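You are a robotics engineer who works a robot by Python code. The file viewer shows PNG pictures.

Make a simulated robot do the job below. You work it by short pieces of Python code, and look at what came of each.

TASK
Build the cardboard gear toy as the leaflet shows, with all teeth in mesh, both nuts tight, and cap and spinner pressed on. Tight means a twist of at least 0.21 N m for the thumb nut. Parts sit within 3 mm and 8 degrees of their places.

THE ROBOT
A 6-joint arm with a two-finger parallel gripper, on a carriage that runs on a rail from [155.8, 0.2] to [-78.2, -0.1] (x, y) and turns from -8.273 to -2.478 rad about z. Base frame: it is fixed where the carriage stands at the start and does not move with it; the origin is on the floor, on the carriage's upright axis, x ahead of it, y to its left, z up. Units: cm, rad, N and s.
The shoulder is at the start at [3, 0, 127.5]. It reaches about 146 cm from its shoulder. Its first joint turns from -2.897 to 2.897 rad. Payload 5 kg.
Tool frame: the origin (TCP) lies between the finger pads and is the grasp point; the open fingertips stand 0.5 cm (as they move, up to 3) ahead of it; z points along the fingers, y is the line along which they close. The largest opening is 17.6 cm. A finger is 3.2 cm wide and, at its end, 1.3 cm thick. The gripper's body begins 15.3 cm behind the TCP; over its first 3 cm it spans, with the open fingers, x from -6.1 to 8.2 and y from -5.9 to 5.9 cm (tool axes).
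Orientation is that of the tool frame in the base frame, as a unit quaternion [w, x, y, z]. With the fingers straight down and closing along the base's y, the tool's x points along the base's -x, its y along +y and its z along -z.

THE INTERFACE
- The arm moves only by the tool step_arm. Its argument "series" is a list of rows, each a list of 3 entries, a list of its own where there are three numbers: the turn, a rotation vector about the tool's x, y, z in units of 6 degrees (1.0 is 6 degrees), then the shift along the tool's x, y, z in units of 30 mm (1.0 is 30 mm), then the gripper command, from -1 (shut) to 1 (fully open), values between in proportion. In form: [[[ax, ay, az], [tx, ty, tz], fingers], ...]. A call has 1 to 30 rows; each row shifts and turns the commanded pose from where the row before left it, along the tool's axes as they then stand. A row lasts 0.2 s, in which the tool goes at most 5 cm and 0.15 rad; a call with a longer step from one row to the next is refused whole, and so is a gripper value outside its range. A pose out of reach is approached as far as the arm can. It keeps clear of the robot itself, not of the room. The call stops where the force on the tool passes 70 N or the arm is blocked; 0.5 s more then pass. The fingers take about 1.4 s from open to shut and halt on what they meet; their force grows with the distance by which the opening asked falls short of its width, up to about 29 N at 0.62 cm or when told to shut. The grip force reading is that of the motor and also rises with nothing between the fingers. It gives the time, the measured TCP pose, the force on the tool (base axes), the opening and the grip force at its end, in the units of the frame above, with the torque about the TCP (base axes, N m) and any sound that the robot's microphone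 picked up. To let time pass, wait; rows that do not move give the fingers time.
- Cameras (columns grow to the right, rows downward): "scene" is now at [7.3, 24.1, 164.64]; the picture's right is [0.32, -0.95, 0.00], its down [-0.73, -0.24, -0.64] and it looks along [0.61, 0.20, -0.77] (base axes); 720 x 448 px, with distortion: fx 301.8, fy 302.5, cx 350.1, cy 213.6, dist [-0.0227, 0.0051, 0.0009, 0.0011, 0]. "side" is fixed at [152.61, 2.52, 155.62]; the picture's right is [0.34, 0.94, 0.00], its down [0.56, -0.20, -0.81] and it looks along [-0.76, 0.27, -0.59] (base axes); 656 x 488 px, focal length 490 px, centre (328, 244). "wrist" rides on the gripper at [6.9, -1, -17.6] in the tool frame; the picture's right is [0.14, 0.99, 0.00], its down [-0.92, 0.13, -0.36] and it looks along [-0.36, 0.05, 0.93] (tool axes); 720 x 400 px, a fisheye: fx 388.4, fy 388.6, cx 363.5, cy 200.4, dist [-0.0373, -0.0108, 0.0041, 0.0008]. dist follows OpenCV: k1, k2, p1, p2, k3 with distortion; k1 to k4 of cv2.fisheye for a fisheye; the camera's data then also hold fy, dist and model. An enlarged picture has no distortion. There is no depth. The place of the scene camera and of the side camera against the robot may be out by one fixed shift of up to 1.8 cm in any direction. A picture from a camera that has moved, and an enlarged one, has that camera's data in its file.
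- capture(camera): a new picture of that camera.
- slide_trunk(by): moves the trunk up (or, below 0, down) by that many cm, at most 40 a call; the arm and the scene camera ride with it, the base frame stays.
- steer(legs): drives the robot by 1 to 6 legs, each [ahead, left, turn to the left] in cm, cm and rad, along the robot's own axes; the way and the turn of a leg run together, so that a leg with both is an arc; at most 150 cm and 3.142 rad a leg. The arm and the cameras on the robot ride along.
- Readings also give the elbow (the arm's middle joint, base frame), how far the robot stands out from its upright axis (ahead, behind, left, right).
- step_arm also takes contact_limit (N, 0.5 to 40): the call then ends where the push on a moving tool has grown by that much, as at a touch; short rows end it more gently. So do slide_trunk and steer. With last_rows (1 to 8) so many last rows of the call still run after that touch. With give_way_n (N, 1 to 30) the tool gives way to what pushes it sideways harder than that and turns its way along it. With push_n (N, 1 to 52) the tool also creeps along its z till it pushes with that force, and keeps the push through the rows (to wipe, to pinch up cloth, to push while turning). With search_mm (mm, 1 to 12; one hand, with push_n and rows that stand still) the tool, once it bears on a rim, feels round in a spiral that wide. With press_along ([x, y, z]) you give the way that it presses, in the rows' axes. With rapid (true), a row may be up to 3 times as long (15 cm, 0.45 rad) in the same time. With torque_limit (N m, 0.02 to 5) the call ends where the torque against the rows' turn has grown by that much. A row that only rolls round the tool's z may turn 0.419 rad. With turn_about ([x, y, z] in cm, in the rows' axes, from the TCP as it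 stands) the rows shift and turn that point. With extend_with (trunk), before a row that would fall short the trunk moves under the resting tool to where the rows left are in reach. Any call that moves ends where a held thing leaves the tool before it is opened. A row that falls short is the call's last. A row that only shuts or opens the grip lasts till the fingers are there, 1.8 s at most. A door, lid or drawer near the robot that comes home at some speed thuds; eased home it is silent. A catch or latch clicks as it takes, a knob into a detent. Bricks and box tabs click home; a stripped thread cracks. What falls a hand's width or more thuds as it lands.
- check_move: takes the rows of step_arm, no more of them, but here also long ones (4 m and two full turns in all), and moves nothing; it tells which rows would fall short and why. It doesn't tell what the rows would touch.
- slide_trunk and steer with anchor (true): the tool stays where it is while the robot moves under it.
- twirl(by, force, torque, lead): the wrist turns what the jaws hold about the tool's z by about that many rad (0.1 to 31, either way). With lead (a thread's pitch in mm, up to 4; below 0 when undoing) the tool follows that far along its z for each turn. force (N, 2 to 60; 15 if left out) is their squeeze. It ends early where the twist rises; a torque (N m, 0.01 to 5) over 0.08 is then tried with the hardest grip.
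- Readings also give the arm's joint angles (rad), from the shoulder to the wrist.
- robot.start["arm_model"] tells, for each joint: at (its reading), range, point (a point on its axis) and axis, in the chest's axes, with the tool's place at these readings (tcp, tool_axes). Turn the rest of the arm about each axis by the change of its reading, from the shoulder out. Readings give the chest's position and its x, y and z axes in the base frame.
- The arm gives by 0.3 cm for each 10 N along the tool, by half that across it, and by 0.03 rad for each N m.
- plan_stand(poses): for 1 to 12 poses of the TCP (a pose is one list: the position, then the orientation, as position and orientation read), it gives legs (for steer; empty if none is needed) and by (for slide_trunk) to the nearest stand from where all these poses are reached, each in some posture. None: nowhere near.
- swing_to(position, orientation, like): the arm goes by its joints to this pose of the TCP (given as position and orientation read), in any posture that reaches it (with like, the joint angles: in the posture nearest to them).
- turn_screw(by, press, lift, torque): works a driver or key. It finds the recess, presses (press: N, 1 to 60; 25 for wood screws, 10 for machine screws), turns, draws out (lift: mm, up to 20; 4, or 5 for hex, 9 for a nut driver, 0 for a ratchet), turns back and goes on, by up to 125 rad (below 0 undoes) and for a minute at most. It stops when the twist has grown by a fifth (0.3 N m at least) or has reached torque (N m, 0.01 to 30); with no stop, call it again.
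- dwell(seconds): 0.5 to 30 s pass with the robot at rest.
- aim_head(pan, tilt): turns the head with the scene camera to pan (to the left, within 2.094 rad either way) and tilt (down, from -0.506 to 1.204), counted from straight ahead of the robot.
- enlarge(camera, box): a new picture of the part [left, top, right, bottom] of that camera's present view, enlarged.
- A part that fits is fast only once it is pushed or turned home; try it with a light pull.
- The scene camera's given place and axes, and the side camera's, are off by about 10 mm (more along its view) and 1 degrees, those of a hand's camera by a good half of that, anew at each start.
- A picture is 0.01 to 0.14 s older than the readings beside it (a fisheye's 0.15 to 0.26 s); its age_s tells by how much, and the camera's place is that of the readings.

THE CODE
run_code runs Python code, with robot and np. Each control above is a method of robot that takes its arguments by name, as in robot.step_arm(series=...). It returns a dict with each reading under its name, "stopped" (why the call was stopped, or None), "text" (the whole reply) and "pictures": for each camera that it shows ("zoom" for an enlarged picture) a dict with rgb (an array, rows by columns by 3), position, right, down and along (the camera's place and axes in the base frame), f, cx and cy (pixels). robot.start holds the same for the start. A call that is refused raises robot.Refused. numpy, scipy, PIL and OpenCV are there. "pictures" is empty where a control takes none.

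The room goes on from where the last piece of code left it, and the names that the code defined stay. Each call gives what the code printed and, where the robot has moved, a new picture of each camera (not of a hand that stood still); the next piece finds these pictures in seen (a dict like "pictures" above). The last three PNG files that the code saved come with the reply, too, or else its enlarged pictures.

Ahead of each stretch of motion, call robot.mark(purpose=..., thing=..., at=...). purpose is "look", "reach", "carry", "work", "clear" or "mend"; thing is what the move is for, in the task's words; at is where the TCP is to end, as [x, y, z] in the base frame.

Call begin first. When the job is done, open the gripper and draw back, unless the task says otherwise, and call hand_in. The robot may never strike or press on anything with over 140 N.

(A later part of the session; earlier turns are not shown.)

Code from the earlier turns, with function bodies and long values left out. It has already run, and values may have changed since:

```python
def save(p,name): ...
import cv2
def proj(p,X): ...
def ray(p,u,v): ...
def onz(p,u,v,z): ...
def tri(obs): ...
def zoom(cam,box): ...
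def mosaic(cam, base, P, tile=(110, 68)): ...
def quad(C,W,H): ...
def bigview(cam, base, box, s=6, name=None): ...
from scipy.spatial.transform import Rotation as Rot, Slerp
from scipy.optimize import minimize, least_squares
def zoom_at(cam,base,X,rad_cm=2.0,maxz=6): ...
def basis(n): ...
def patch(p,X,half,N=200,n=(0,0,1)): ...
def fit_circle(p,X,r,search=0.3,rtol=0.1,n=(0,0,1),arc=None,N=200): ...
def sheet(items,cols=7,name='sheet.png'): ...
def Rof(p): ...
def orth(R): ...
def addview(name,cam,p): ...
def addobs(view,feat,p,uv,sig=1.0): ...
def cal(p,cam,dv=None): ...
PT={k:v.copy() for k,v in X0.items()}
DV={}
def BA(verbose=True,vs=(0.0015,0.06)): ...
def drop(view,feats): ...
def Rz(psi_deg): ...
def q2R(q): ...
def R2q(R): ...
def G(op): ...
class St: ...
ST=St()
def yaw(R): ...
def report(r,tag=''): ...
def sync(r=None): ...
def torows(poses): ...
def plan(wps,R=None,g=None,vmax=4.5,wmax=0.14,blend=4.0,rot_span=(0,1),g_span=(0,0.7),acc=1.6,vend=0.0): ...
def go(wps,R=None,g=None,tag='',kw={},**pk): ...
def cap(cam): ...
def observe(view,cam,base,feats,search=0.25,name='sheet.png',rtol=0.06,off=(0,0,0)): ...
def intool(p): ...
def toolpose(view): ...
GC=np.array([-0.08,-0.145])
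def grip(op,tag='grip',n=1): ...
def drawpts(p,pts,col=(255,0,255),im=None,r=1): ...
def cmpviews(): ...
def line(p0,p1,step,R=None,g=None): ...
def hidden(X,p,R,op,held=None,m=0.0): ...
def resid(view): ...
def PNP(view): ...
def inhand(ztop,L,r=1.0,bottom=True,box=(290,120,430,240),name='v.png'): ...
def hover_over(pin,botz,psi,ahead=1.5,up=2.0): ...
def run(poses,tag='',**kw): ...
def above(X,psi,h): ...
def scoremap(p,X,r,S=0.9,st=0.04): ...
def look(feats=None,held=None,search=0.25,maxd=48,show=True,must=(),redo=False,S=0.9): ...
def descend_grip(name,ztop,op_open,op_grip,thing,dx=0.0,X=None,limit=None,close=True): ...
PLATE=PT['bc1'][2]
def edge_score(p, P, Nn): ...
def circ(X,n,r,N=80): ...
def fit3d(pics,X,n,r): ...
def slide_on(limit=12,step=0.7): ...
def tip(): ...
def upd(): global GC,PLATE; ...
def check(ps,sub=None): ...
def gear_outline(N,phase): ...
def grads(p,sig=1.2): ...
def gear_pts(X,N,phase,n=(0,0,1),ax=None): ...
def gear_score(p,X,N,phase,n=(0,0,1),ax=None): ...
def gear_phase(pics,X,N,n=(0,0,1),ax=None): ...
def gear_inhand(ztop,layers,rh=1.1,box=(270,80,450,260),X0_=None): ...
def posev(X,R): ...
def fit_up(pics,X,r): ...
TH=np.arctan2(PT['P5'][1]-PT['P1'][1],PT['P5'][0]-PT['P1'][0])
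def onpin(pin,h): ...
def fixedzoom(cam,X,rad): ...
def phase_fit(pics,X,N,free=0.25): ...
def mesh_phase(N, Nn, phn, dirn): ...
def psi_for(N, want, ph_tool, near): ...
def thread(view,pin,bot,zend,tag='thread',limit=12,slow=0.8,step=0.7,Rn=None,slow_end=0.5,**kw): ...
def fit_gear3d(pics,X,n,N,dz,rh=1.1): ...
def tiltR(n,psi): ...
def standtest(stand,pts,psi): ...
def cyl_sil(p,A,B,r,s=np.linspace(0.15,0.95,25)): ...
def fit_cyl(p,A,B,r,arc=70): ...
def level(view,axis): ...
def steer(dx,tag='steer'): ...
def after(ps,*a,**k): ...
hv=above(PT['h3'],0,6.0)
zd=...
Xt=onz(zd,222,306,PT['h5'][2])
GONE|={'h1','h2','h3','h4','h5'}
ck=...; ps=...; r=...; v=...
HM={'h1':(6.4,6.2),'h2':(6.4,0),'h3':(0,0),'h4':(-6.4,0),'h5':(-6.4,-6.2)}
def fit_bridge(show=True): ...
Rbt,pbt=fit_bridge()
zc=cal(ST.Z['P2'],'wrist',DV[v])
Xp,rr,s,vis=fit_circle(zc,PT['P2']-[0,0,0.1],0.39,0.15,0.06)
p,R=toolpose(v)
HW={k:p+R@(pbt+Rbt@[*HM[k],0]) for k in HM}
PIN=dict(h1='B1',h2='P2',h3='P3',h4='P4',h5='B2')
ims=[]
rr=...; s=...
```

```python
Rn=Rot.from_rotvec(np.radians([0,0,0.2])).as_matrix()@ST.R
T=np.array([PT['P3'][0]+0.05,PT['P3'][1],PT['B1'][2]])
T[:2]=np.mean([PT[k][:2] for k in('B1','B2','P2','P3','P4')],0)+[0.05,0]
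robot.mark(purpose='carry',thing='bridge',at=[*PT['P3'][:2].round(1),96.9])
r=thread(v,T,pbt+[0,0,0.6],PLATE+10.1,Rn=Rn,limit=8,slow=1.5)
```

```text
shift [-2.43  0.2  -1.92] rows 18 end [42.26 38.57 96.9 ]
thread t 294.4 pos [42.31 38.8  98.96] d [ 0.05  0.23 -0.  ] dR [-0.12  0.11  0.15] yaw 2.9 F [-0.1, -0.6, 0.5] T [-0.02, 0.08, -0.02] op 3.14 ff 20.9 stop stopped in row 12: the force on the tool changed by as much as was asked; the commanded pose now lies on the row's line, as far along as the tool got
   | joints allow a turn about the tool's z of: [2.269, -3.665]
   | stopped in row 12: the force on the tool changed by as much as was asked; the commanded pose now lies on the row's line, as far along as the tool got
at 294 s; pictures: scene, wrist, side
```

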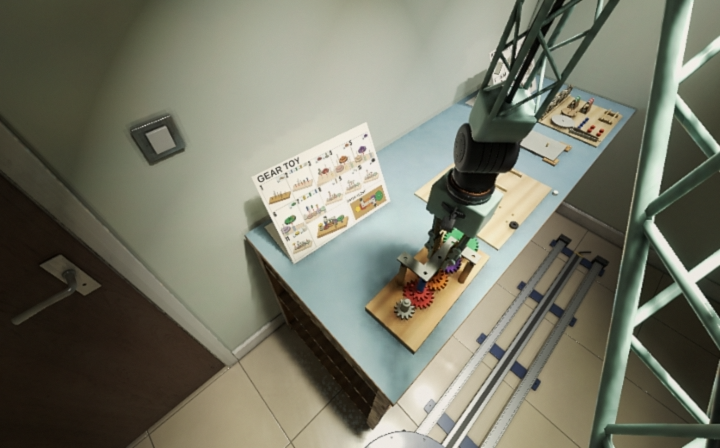

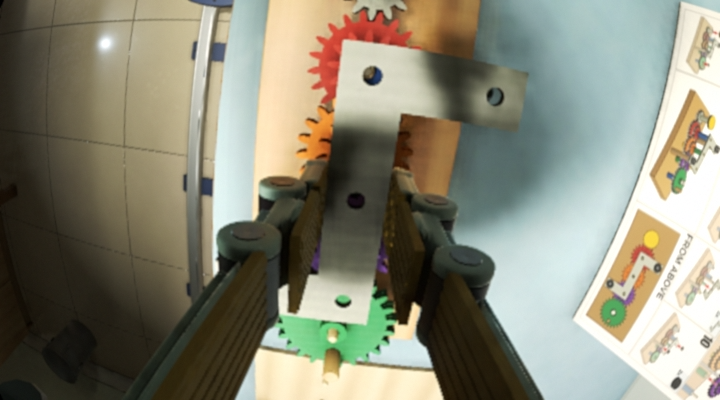

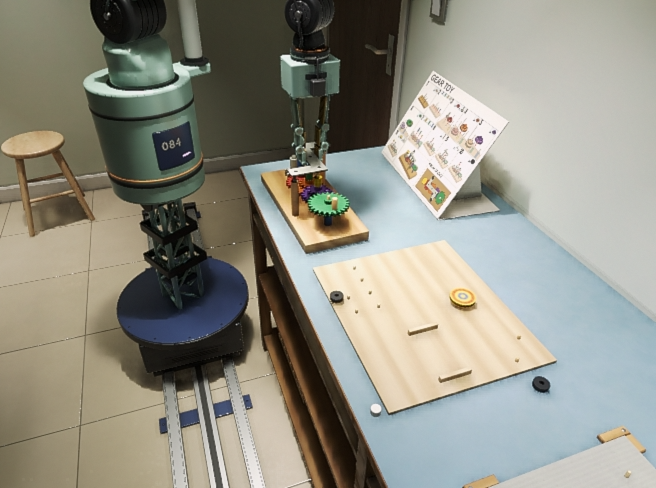

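```python
Rbt,pbt=fit_bridge(False)
Wt=intool(cap('wrist'));ims=[]
for k,dz in(('h1',0.62),('h2',1.65)):
    X=pbt+Rbt@[*HM[k],dz];z=intool(zoom_at('wrist',Wt,X,1.0));im=patch(z,X,0.8,400);im=(255*(im/255.)**0.6).astype(np.uint8)
    cv2.circle(im,(200,200),75,(255,0,255),1);cv2.drawMarker(im,(200,200),(255,0,255));ims.append((k,im))
for cam in('scene',):
    b_=cap(cam)
    for nm in('B2','B1'):
        z=cal(zoom_at(cam,cal(b_,cam),PT[nm],2),cam);ims.append((nm,patch(z,PT[nm],1.6,400)))
sheet(ims,4,'a.png')
```

```text
bridge rot deg [ 0.3   0.01 -0.04] pos [0.002 0.105 1.074] res px [ 0.   0.   0.   0.  -0.1 -0.1  0.1  0.   0.2  0. ]
at 294 s; pictures: a.png
```

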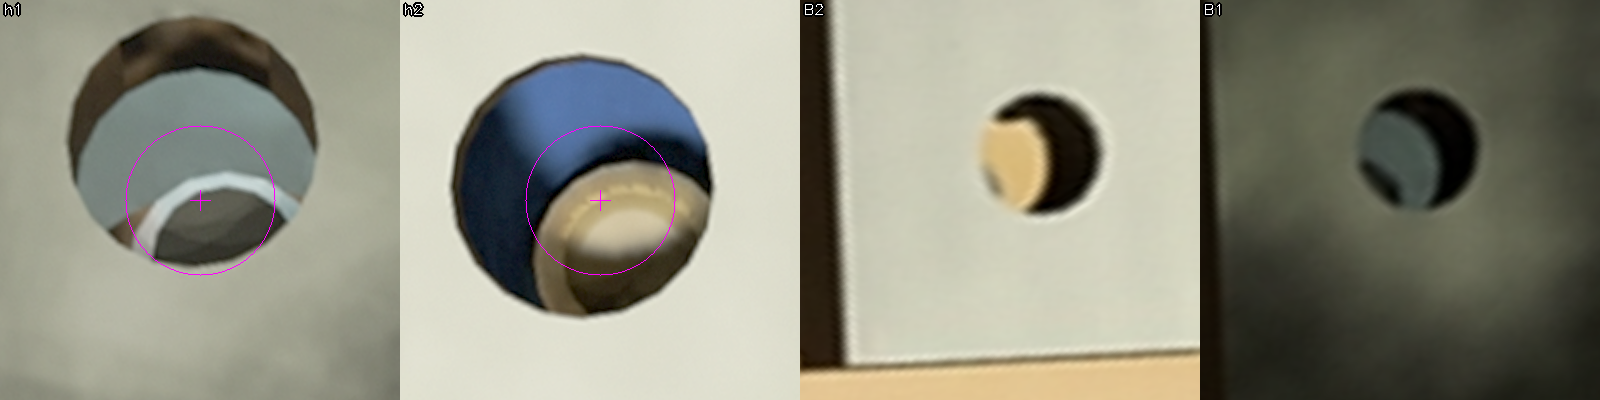

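```python
robot.mark(purpose='mend',thing='bridge',at=[*PT['P3'][:2].round(1),98.9])
d=ST.R@np.array([0.125,-0.25,0]);up=np.array([0,0,0.12])
r=run([(ST.p+up,ST.R,ST.g),(ST.p+up+d,ST.R,ST.g),(ST.p+up*0.3+d,ST.R,ST.g)],'shift')
def holeview(dzs=(0.65,1.68)):
    Wt=intool(cap('wrist'));ims=[]
    for k,dz in zip(('h1','h2'),dzs):
        X=pbt+Rbt@[*HM[k],dz];z=intool(zoom_at('wrist',Wt,X,1.0));im=patch(z,X,0.8,400);im=(255*(im/255.)**0.6).astype(np.uint8)
        cv2.circle(im,(200,200),75 if k=='h1' else 102,(255,0,255),1);cv2.drawMarker(im,(200,200),(255,0,255));ims.append((k,im))
    sheet(ims,4,'a.png')
holeview()
```

```text
shift t 295.5 pos [42.23 38.23 99.03] d [ 0.08 -0.08  0.03] dR [-0.23 -0.01  0.15] yaw 2.9 F [-0.1, 0.2, -0.1] T [0.02, 0.01, 0.03] op 3.14 ff 21.7 stop None
   | joints allow a turn about the tool's z of: [2.269, -3.665]
at 295 s; pictures: scene, wrist, side, a.png
```

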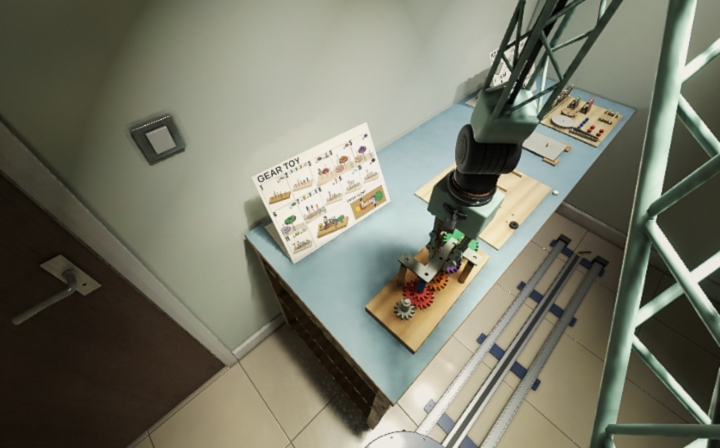

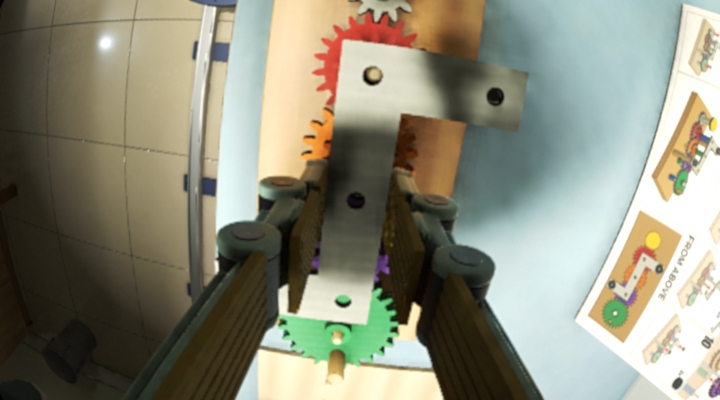

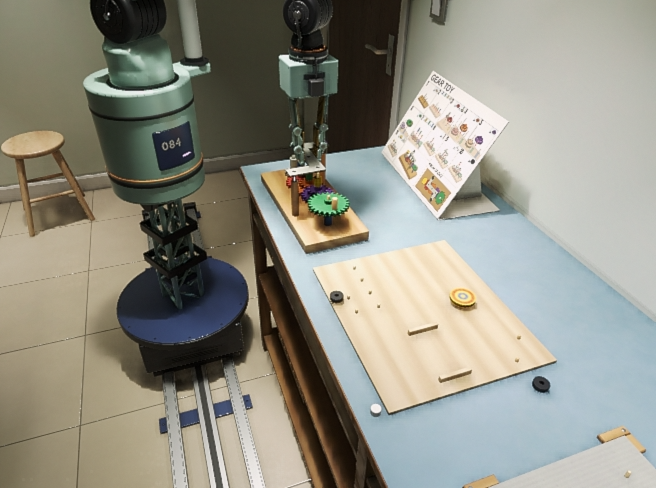

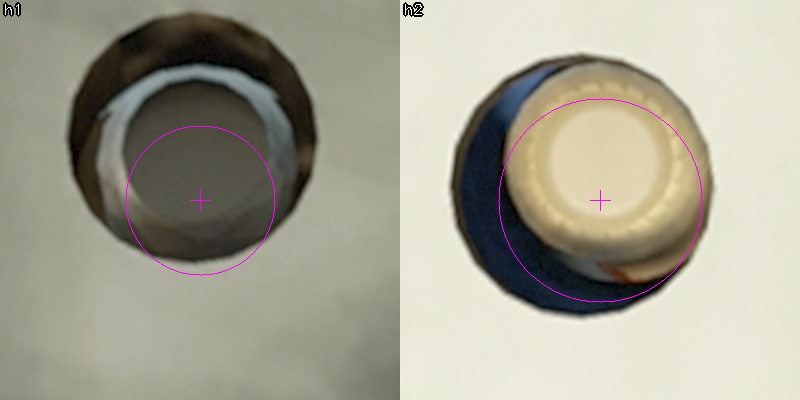

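```python
robot.mark(purpose='carry',thing='bridge',at=[*PT['P3'][:2].round(1),96.9])
d=ST.R@np.array([0.01,0.11,0]);a1=ST.p+d;e=np.array([a1[0],a1[1],ST.goal[2]])
ST.goal=e
r=run(line(ST.p,a1,0.04)+line(a1,a1-[0,0,0.45],0.15)+line(a1-[0,0,0.45],e,0.22),'lower',contact_limit=8)
holeview((0,0))
```

```text
lower t 298.7 pos [42.19 38.44 96.96] d [0.05 0.02 0.06] dR [-0.23 -0.01  0.15] yaw 2.9 F [0.1, -1.5, -0.3] T [0.01, 0.03, 0.01] op 3.14 ff 21.5 stop None
   | joints allow a turn about the tool's z of: [2.269, -3.84]
at 299 s; pictures: scene, wrist, side, a.png
```

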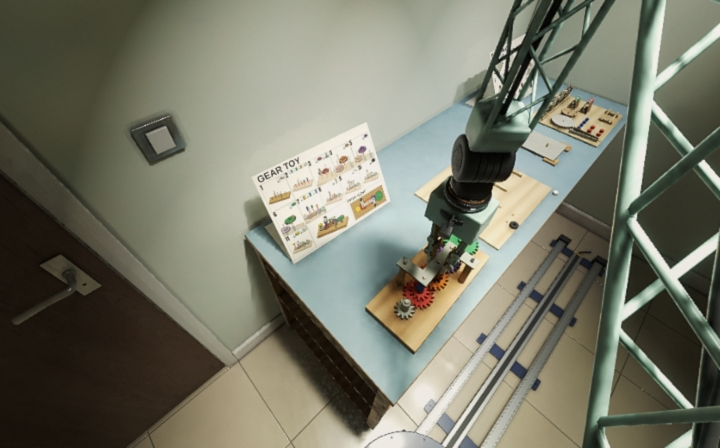

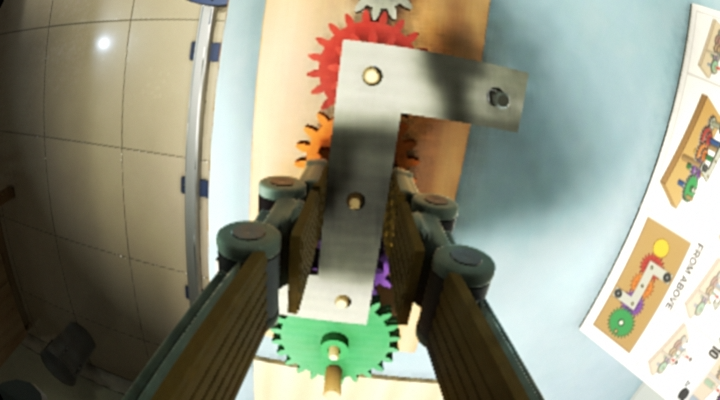

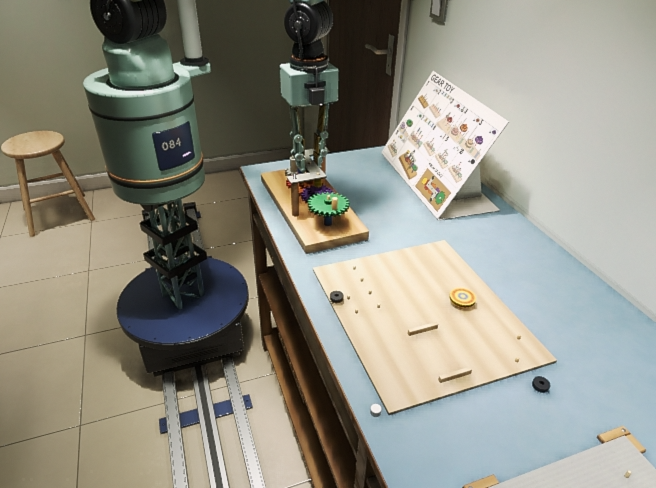

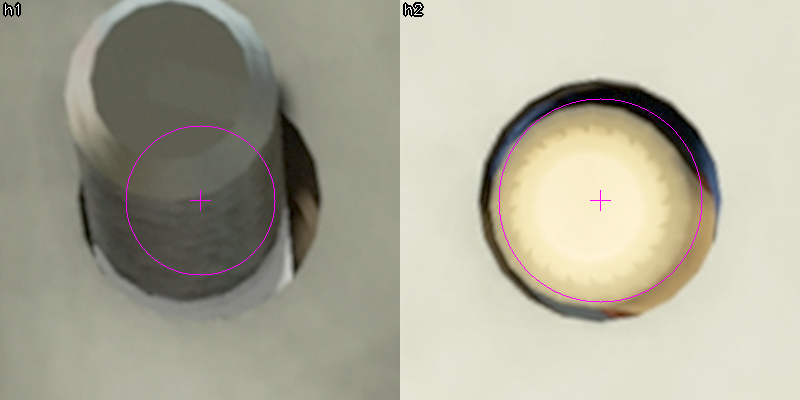

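```python
robot.mark(purpose='clear',thing='bridge',at=[*ST.p[:2].round(1),102])
r=grip(4.6,'open')
def poly_phase(pics,X,r=1.5):
    ph=np.radians(np.arange(0,30,0.5));out=[]
    for a in ph:
        s=0
        for p in pics:
            for i in range(12):
                A=X+r*np.array([np.cos(a+i*np.pi/6),np.sin(a+i*np.pi/6),0]);B=X+r*np.array([np.cos(a+(i+1)*np.pi/6),np.sin(a+(i+1)*np.pi/6),0])
                s+=edge_score(p,A+(B-A)*np.linspace(0.05,0.95,8)[:,None],None)
        out.append(s/12/len(pics))
    out=np.array(out);return np.degrees(ph[out.argmax()]),out.max().round(2),out.min().round(2)
zd=fixedzoom('side',PT['n1'],2);Xc,rr,s,vis=fit_circle(zd,PT['n1'],1.47,0.3,0.03);vph=poly_phase([zd],Xc);print('n1 corner phase',vph)
psi=vph[0]+15+90;psi+=30*np.round((85-psi)/30);print(psi,PT['n1'],PT['k5'])
hv=above(PT['n1'],psi,6.0)
robot.mark(purpose='reach',thing='thumb nut',at=[*hv[:2].round(1),86.1])
ps=plan([[ST.p[0],ST.p[1],103.5],[hv[0]-3,hv[1]+0.5,102],hv],Rz(psi),G(4.4),blend=3,rot_span=(0.2,0.9),g_span=(0.2,0.8));ck=check(ps);print(len(ps),ck)
if 'every row' in ck:
    r=run(ps,'to n1');v=look(must=['n1']);p,R=toolpose(v);print(R.T@(PT['n1']-p))
    zn=cal(ST.Z['n1'],'wrist',DV[v]);print(poly_phase([zn],PT['n1']),yaw(R));save(zn,'a.png')
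    zd=fixedzoom('side',onpin('P3',8),8);save(zd,'b.png')
```

```text
open t 299.3 pos [42.18 38.44 96.95] d [0.04 0.02 0.05] dR [-0.23 -0.01  0.15] yaw 2.9 F [0.0, -0.1, -0.3] T [0.01, 0.02, 0.01] op 4.61 ff 0.0 stop None
   | mean force: [0.39, -0.06, -0.34]
   | joints allow a turn about the tool's z of: [2.269, -3.84]
n1 corner phase (np.float64(11.0), np.float64(3.62), np.float64(3.57))
86.0 [80.75854741 31.99488817 84.491111  ] [81.13249681 34.6003374  83.85583158]
18 every row is in reach
to n1 t 303.4 pos [81.11 32.08 90.46] d [ 0.22  0.11 -0.03] dR [-0.16  0.17 -0.13] yaw 85.9 F [-0.4, 0.6, -0.3] T [-0.04, 0.06, -0.03] op 4.45 ff 0.0 stop None
   | joints allow a turn about the tool's z of: [4.014, -1.745]
W37 n 2 vs cmd [ 0.31 -0.01 -0.11] [-0.23  0.18 -0.13] vs read [ 0.09 -0.12 -0.08] res mm {'n1': 0.0, 'cap': 0.0} GC [-0.01  0.12]
[-0.01775875  0.42403722  5.8763506 ]
(np.float64(5.5), np.float64(1.71), np.float64(1.56)) 85.86737325931715
at 303 s; pictures: scene, wrist, side, sheet.png, a.png, b.png
```

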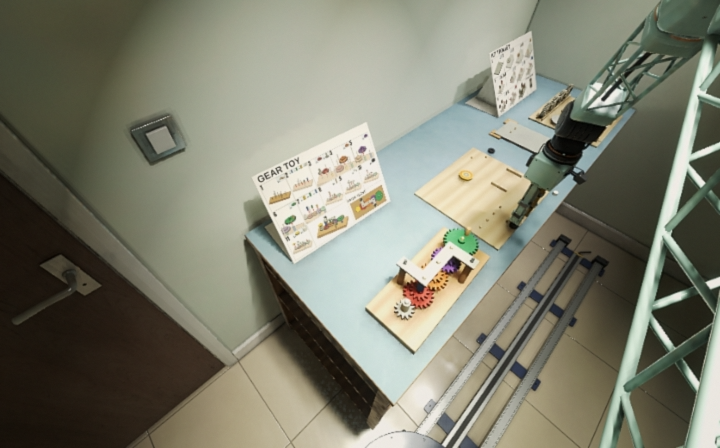

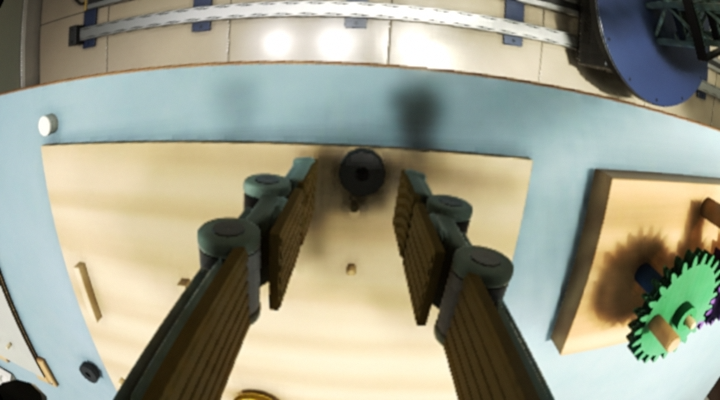

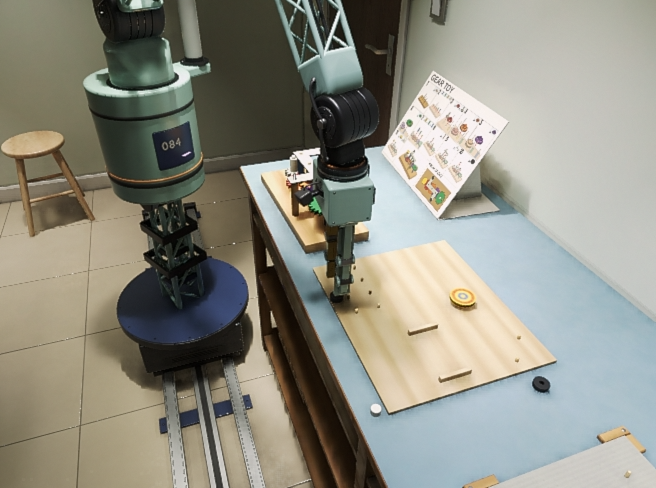

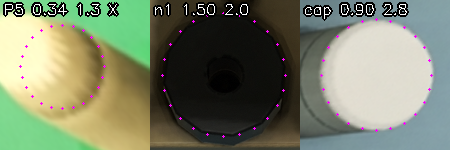

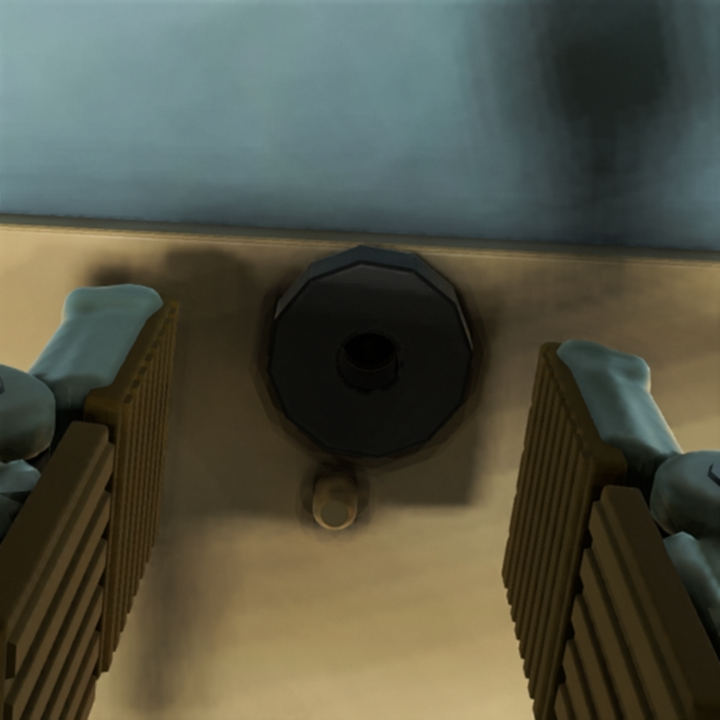

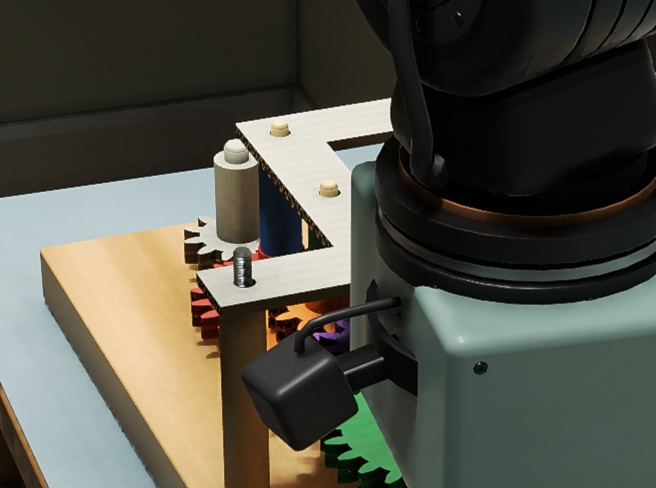

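```python
cs_=np.array([onz(zn,u,v_,PT['n1'][2]) for u,v_ in[(361,261),(413,270),(456,302),(473,351),(461,403),(423,443),(372,459),(319,448),(282,413),(268,361),(277,312),(311,278)]])
c_=cs_.mean(0);print(c_-PT['n1'],np.linalg.norm((cs_-c_)[:,:2],axis=1).round(2),(np.degrees(np.arctan2(*(cs_-c_)[:,1::-1].T))%30).round(0))
im=patch(zn,PT['n1'],1.9,500);im=(255*np.clip(im/120.,0,1)**0.7).astype(np.uint8);cv2.drawMarker(im,(250,250),(255,0,255));save(im,'a.png')
```

```text
[ 2.95185368e-02 -3.06920314e-02 -1.42108547e-14] [1.46 1.47 1.52 1.52 1.52 1.52 1.54 1.55 1.5  1.45 1.49 1.46] [7. 7. 7. 8. 7. 5. 5. 5. 6. 4. 5. 7.]
at 303 s; pictures: a.png
```

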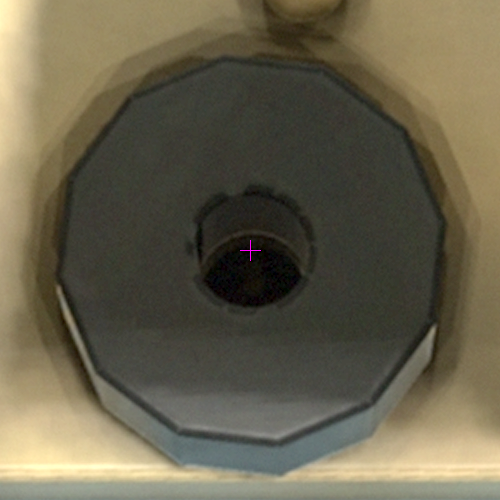

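```python
def descend_turn(X,ztop,dpsi,op_open,thing,limit=3):
    p,R=toolpose(ST.view);M=Rot.from_rotvec([0,0,np.radians(dpsi)]).as_matrix();Rn=M@ST.R
    d=X-(p+M@R@np.array([GC[0],GC[1],ztop]));tgt=ST.p+d;print('descend',d.round(2))
    robot.mark(purpose='reach',thing=thing,at=tgt.round(1).tolist())
    a=tgt+[0,0,2.2];b=tgt+[0,0,1.0];ps=line(ST.p,a,0.55,g=G(op_open));n=len(ps)
    ps=[(P,Rot.from_rotvec([0,0,np.radians(dpsi)*(i+1)/n]).as_matrix()@ST.R,g) for i,(P,_,g) in enumerate(ps)]
    return run(ps+line(a,b,0.5,Rn,G(op_open))+line(b,tgt,0.3,Rn,G(op_open)),'down',contact_limit=limit)
r=descend_turn(PT['n1']+[0.015,0,0],1.65,-4.4,4.2,'thumb nut')
if not r['stopped']:
    r=grip(2.3);GONE.add('n1')
    psi=45;hov=hover_over('B2',3.17,psi,ahead=1.7,up=1.5)
    robot.mark(purpose='carry',thing='thumb nut',at=[*PT['B2'][:2].round(1),100.1])
    ps=plan([[ST.p[0],ST.p[1],104],[hov[0]+1,hov[1]+0.3,105.5],hov],Rz(psi),blend=6,rot_span=(0.2,0.9));ck=check(ps);print(ck,hov)
    if 'every row' in ck:
        r=run(ps,'carry');v=look(held=(1.5,1.65,3.17),must=['B2'])
        zh=zoom('wrist',(300,125,420,235));zt=intool(zh);im=(255*(zt['rgb']/255.)**0.5).astype(np.uint8)
        Xc,rr,s,vis=fit_circle(zt,np.array([*GC,1.65]),1.47,0.3,0.03);print(Xc,rr,s)
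        Xh,rh,s,vis=fit_circle(zt,Xc,0.44,0.15,0.1);print('hole',Xh,rh,s)
        save(drawpts(zt,np.vstack([circ(Xc,[0,0,1],1.47,36)[0],circ(Xh,[0,0,1],rh,18)[0],circ(Xc+[0,0,1.52],[0,0,1],1.47,36)[0]]),im=im),'a.png')
        p,R=toolpose(v);print(R.T@(PT['B2']-p),R.T@[0,0,-1],ST.r['joint angles'])
```

```text
descend [-0.3  -0.   -4.23]
down t 306.1 pos [80.52 31.96 86.17] d [-0.07 -0.01 -0.1 ] dR [-0.14  0.34 -0.04] yaw 81.6 F [0.2, 0.4, -0.7] T [-0.03, 0.0, 0.0] op 4.25 ff 0.1 stop None
   | joints allow a turn about the tool's z of: [4.014, -1.92]
grip t 307.0 pos [80.52 31.96 86.18] d [-0.07 -0.01 -0.09] dR [0.01 0.16 0.21] yaw 81.8 F [-0.2, 1.3, 0.3] T [-0.03, 0.01, -0.02] op 2.87 ff 21.8 stop None
   | mean force: [-0.07, -0.05, -0.16]
   | joints allow a turn about the tool's z of: [4.014, -1.92]
every row is in reach [ 50.03928353  33.55303052 101.80201607]
carry t 310.4 pos [ 50.    33.57 101.79] d [-0.04  0.02 -0.01] dR [-0.13  0.32  0.03] yaw 45.0 F [-1.1, -1.1, 0.1] T [0.0, 0.08, -0.06] op 2.87 ff 21.6 stop None
   | joints allow a turn about the tool's z of: [3.142, -2.793]
W38 n 5 vs cmd [-0.14 -0.1  -0.33] [-0.23  0.49 -0.15] vs read [-0.1  -0.12 -0.32] res mm {'P2': 0.1, 'P3': 0.3, 'P5': 0.1, 'B1': 0.1, 'B2': 0.1} GC [-0.01  0.12]
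[-0.1518658   0.11018546  1.65      ] 1.4810173125 2.7695960998535156
hole [-0.1504558   0.11380046  1.65      ] 0.4377950000000001 2.482534170150757
[1.47664883 0.0795541  4.351222  ] [-0.00884871 -0.00325959  0.99995554] [-0.113, 0.578, 0.0, 2.299, 0.0, 0.274, -0.171]
at 310 s; pictures: scene, wrist, side, sheet.png, a.png
```

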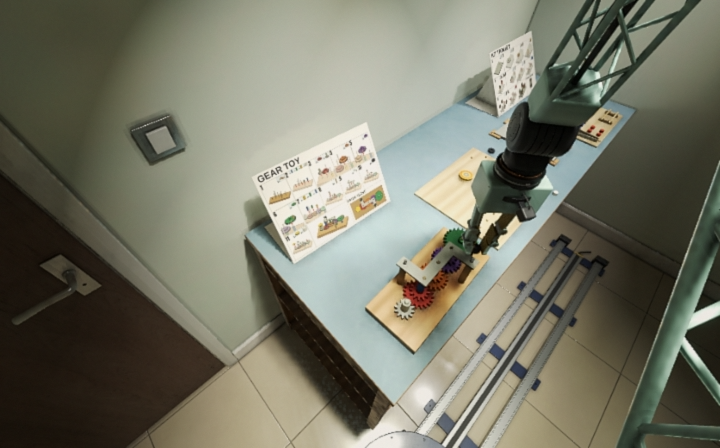

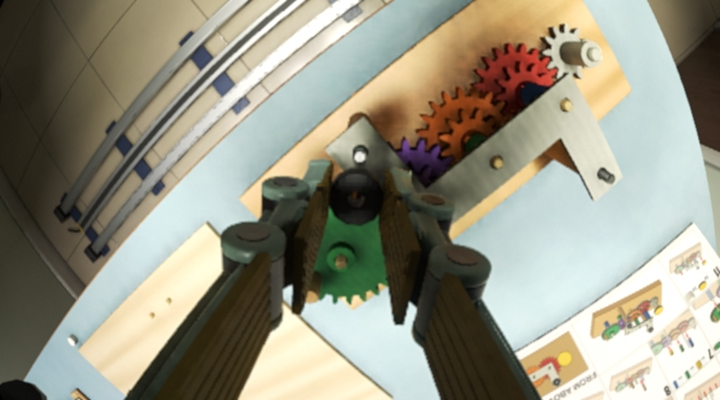

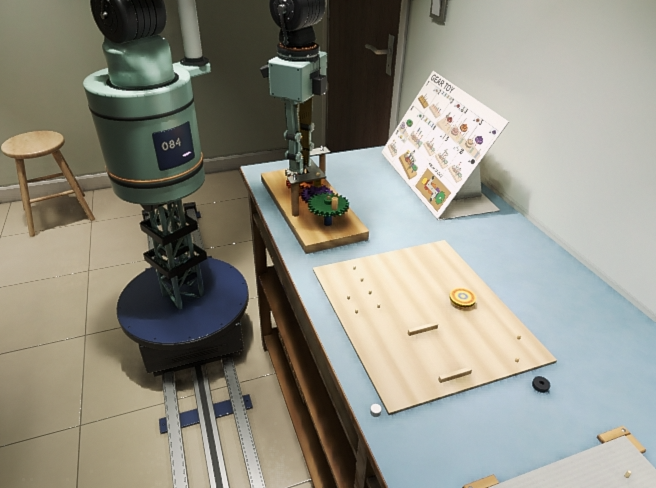

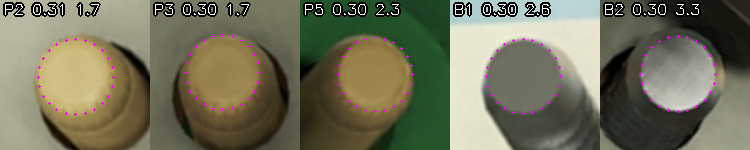

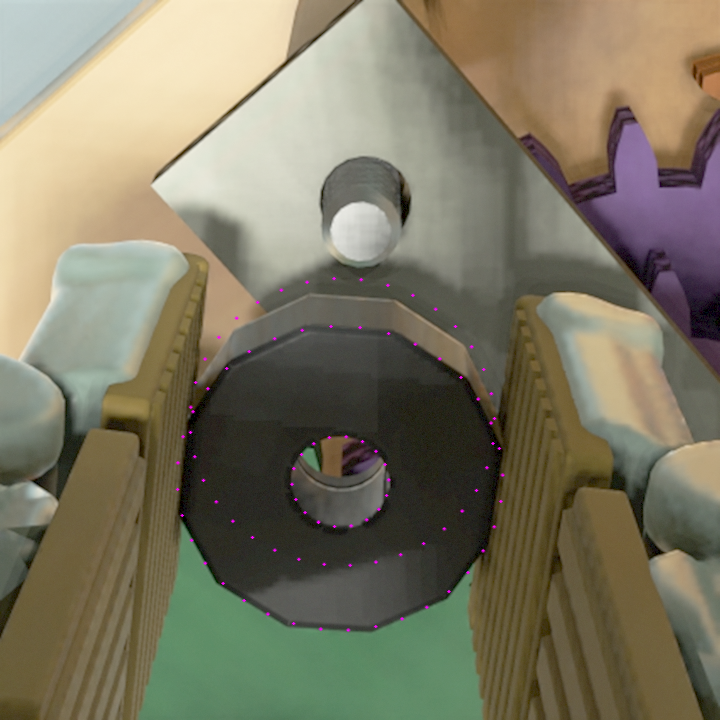

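```python
ST.p=ST.p+[-0.08,-0.05,-0.15];ST.R=Rot.from_rotvec(np.radians([-0.1,0.25,-0.05])).as_matrix()@ST.R
NUT=np.array([-0.13,0.112,1.6]);NH=1.52
def set_on(view,T,bot,Rn,depth,limit=4,tag='set'):
    p,R=toolpose(view);B=p+(Rn@ST.R.T@R)@np.asarray(bot);off=ST.p-B
    a=T+off+[0,0,0.7];b=T+off+[0,0,0.15];c=T+off-[0,0,depth];ST.entry=(T+off)[2];print('shift',(T-B).round(2),'entry z',ST.entry.round(2))
    a0=a+(ST.p-a)*0.12
    return run(line(ST.p,a0,0.35,Rn)+line(a0,a,0.08,Rn)+line(a,b,0.2,Rn)+line(b,c,0.1,Rn),tag,contact_limit=limit)
robot.mark(purpose='carry',thing='thumb nut',at=[*PT['B2'][:2].round(1),100.1])
r=set_on(v,PT['B2'],NUT+[0,0,NH],Rz(45),0.9)
v=look(held=(1.5,1.65,3.17),feats=['P2','P3','P4','P5','B1'],show=False);p,R=toolpose(v);print(R.T@(PT['B2']-p))
zh=zoom('wrist',(300,140,420,240));zt=intool(zh);im=(255*(zt['rgb']/255.)**0.5).astype(np.uint8);save(im,'a.png')
Xc,rr,s,vis=fit_circle(zt,NUT,1.48,0.3,0.03);print(Xc,rr,s)
zd=fixedzoom('side',PT['B2'],3);save(zd,'b.png')
```

```text
shift [-1.14 -1.17 -1.22] entry z 100.43
set t 314.9 pos [ 48.83  32.37 100.14] d [ 0.01  0.03 -0.  ] dR [ 0.11  0.04 -0.08] yaw 44.9 F [-0.5, 0.7, -0.3] T [0.04, 0.03, -0.01] op 2.87 ff 22.1 stop stopped in row 20: the force on the tool changed by as much as was asked; the commanded pose now lies on the row's line, as far along as the tool got
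   | joints allow a turn about the tool's z of: [3.142, -2.793]
   | stopped in row 20: the force on the tool changed by as much as was asked; the commanded pose now lies on the row's line, as far along as the tool got
W39 n 4 vs cmd [ 0.06 -0.12 -0.19] [ 0.08  0.14 -0.14] vs read [ 0.05 -0.15 -0.19] res mm {'P2': 0.1, 'P3': 0.1, 'P5': 0.1, 'B1': 0.0} GC [-0.01  0.12]
[-0.08055049  0.2361726   2.81610692]
[-0.135691  0.117415  1.6     ] 1.474447 3.2003817558288574
at 315 s; pictures: scene, wrist, side, a.png, b.png
```

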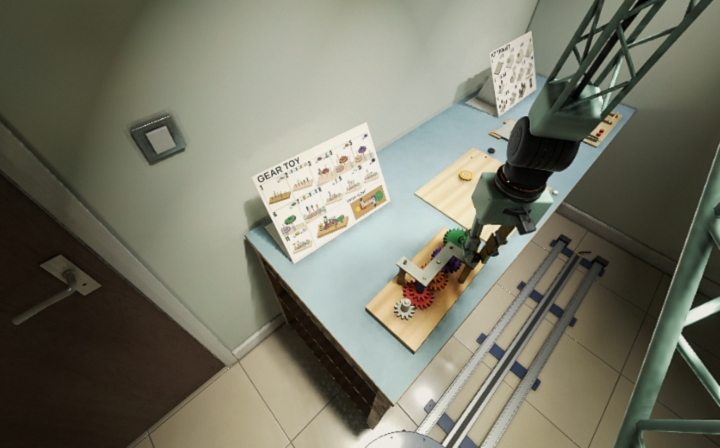

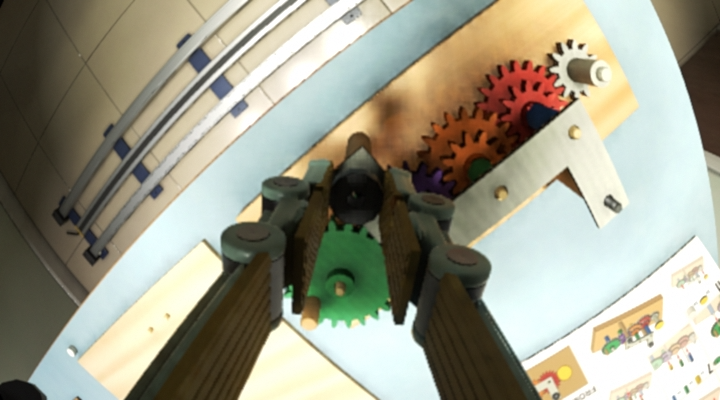

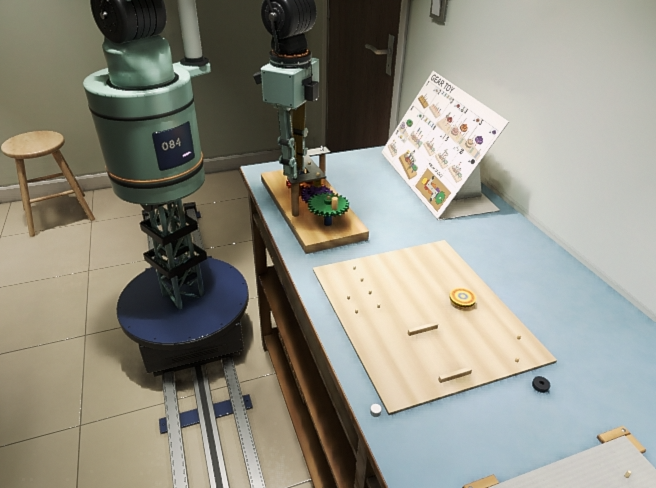

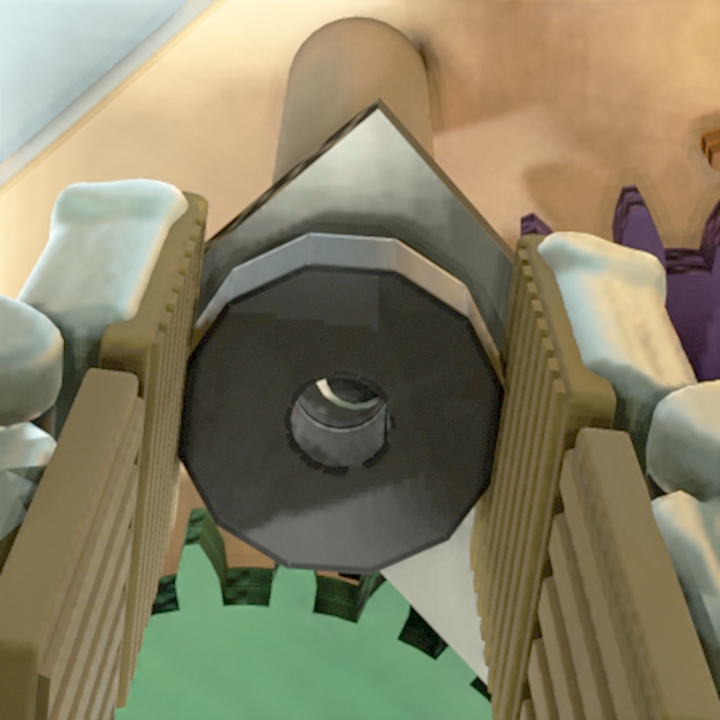

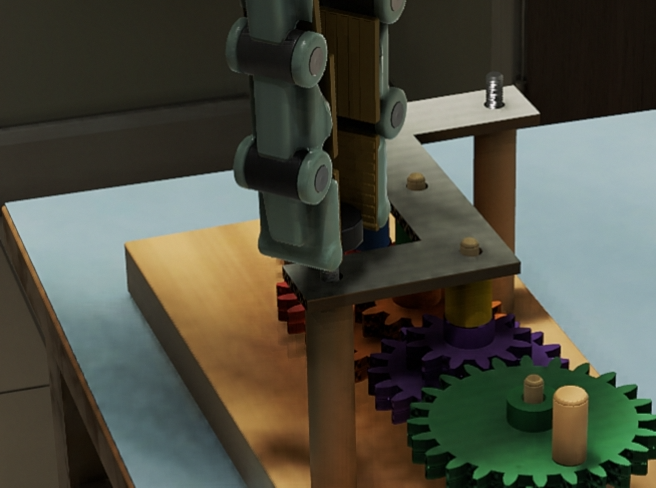

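```python
robot.mark(purpose='work',thing='thumb nut',at=[*PT['B2'][:2].round(1),99.9])
d=ST.R@np.array([0.04,0.10,0]);ps=line(ST.p,ST.p+d,0.03);ps+=[ps[-1]]*3
keep=(ST.p+d,ST.R.copy())
r=run(ps,'centre',push_n=5);ST.p=np.array([*keep[0][:2],r['position'][2]]);ST.R=keep[1]
def nutlook(pin,show=True):
    v=look(held=(1.5,1.65,3.17),feats=[k for k in['P2','P3','P4','P5','B1','B2'] if k!=pin],show=False);p,R=toolpose(v);t=R.T@(PT[pin]-p);print('bolt',t.round(3))
    zh=zoom('wrist',(300,140,420,240));zt=intool(zh);im=(255*(zt['rgb']/255.)**0.5).astype(np.uint8)
    if show:save(im,'a.png')
    Xc,rr,s,vis=fit_circle(zt,NUT,1.48,0.3,0.03);print('nut',Xc.round(3),round(rr,3),round(s,1));return t,Xc,zt
t,Xc,zt=nutlook('B2')
```

```text
centre t 316.7 pos [48.74 32.43 99.62] d [ 0.02  0.05 -0.52] dR [ 0.11  0.04 -0.08] yaw 44.9 F [-0.2, -0.3, -0.7] T [-0.03, 0.04, -0.03] op 2.87 ff 21.4 stop None
   | mean force: [-0.2, 0.16, 0.29]
   | joints allow a turn about the tool's z of: [3.142, -2.793]
W40 n 4 vs cmd [ 0.1  -0.1  -0.52] [ 0.04  0.1  -0.13] vs read [ 0.08 -0.15  0.  ] res mm {'P2': 0.1, 'P3': 0.3, 'P5': 0.1, 'B1': 0.0} GC [-0.01  0.12]
bolt [-0.075  0.159  2.491]
nut [-0.141  0.116  1.6  ] 1.478 3.1
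at 317 s; pictures: scene, wrist, side, a.png
```

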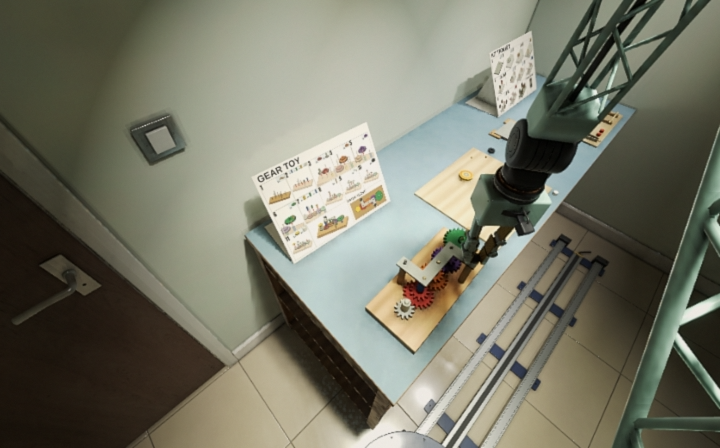

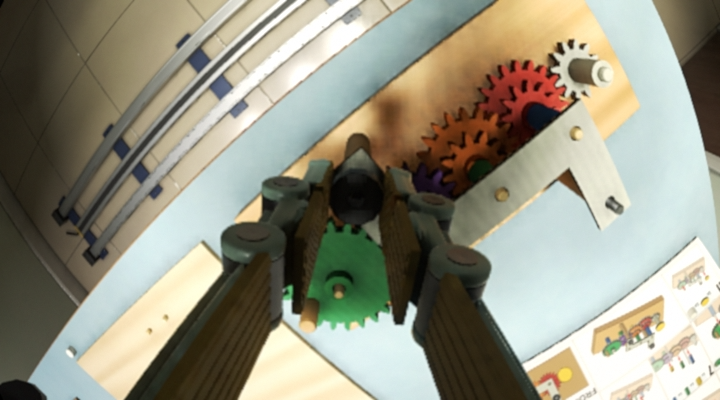

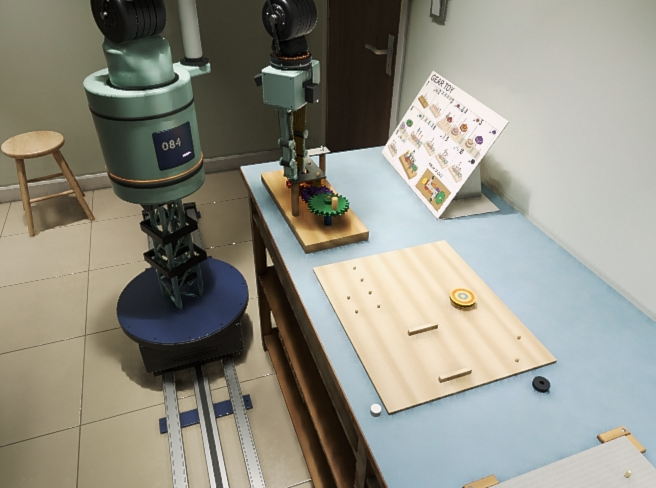

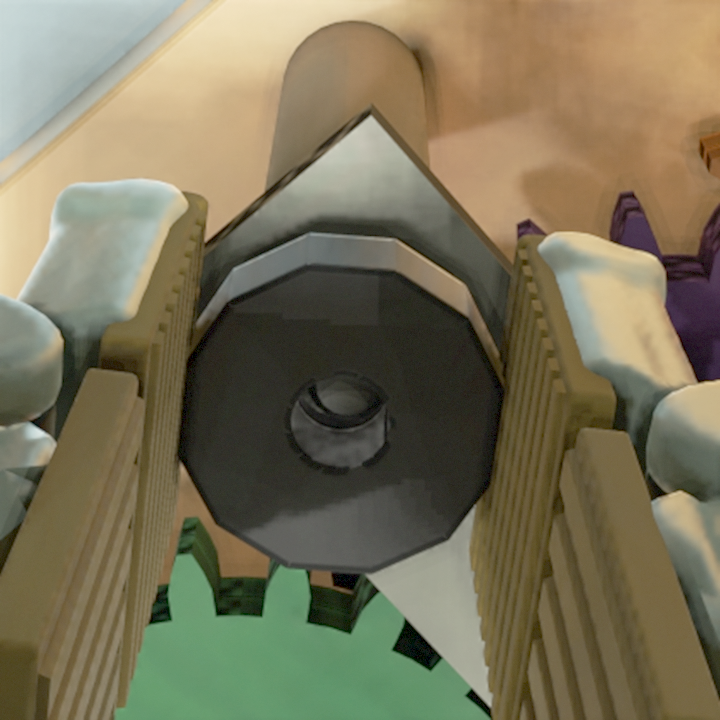

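```python
r=run(line(ST.p,ST.p-[0,0,0.6],0.06),'seat',contact_limit=4)
t,Xc,zt=nutlook('B2')
```

```text
seat t 318.9 pos [48.84 32.34 99.16] d [ 0.12 -0.04  0.  ] dR [ 0.08  0.41 -0.08] yaw 44.9 F [-2.3, -0.8, -3.9] T [0.07, -0.09, -0.02] op 2.87 ff 21.3 stop stopped in row 9: the force on the tool changed by as much as was asked; the commanded pose now lies on the row's line, as far along as the tool got
   | joints allow a turn about the tool's z of: [3.142, -2.793]
   | stopped in row 9: the force on the tool changed by as much as was asked; the commanded pose now lies on the row's line, as far along as the tool got
W41 n 4 vs cmd [ 0.08 -0.09 -0.13] [-0.02  0.56 -0.09] vs read [-0.04 -0.05 -0.13] res mm {'P2': 0.2, 'P3': 0.0, 'P5': 0.5, 'B1': 0.1} GC [-0.01  0.13]
bolt [-0.096  0.123  1.895]
nut [-0.117  0.116  1.6  ] 1.478 3.1
at 319 s; pictures: scene, wrist, side, a.png
```

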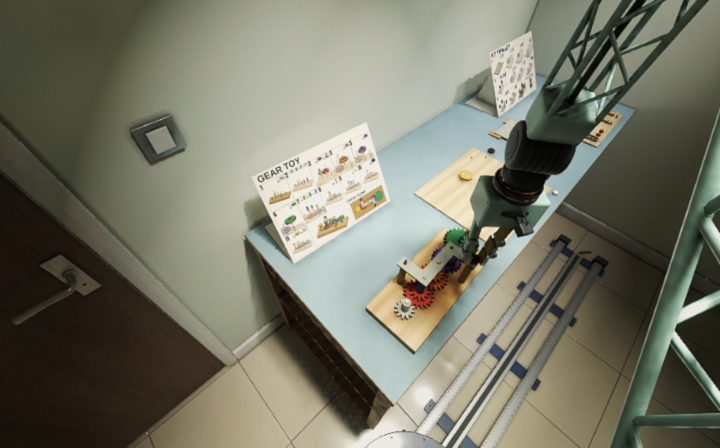

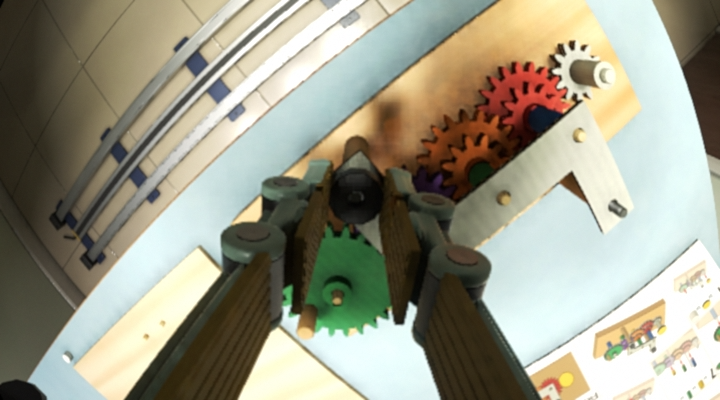

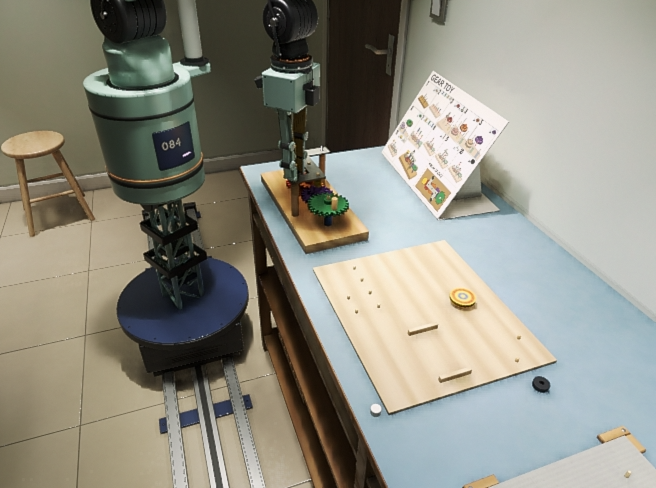

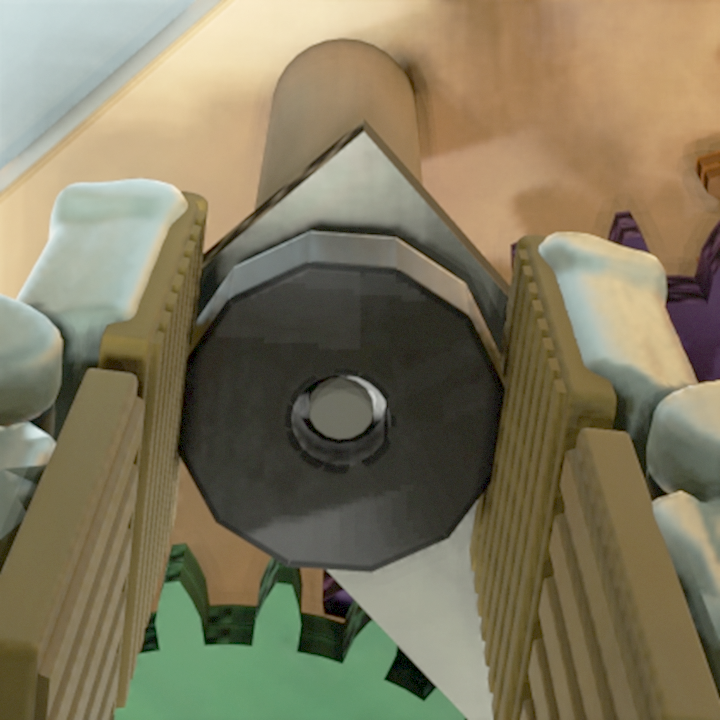

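```python
robot.mark(purpose='work',thing='thumb nut',at=[*PT['B2'][:2].round(1),98.9])
r=robot.twirl(by=18,force=20,torque=0.3,lead=1.25);print(r['text']);sync(r);ST.g=G(r['opening']);report(r,'twirl')
```

```text
t: 375.4
position: [48.85, 32.2, 98.94]
orientation: [-0.004, 0.686, 0.727, 0.003]
force: [-0.3, -0.2, -0.1]
mean force: [0.03, -0.08, -0.08]
wrist_torque: [-0.01, -0.01, 0.02]
opening: 4.37
finger_force: 0.0
joint angles: [-0.099, 0.614, 0.0, 2.347, 0.052, 0.176, 2.063]
elbow: [38.43, 24.83, 177.76]
trunk travel left (down, up): [-23.9, 11.1]
robot x, y, heading: [1.88, 0.01, 0.5]
stands out: [161.8, 96.9, 61.2, 96.6]
chest position: [1.87, -0.01, 127.17]
chest axes: [[0.8772, 0.4801, 0.0], [-0.4801, 0.8772, 0.0], [0.0, 0.0, 1.0]]
head pan, tilt: [0.321, 0.874]
fingers rolled: 17.994
strokes: 7
twirl t 375.4 pos [48.85 32.2  98.94] d [0. 0. 0.] dR [0. 0. 0.] yaw -86.7 F [-0.3, -0.2, -0.1] T [-0.01, -0.01, 0.02] op 4.37 ff 0.0 stop None
   | mean force: [0.03, -0.08, -0.08]
   | fingers rolled: 17.994
   | strokes: 7
at 375 s; pictures: scene, wrist, side
```

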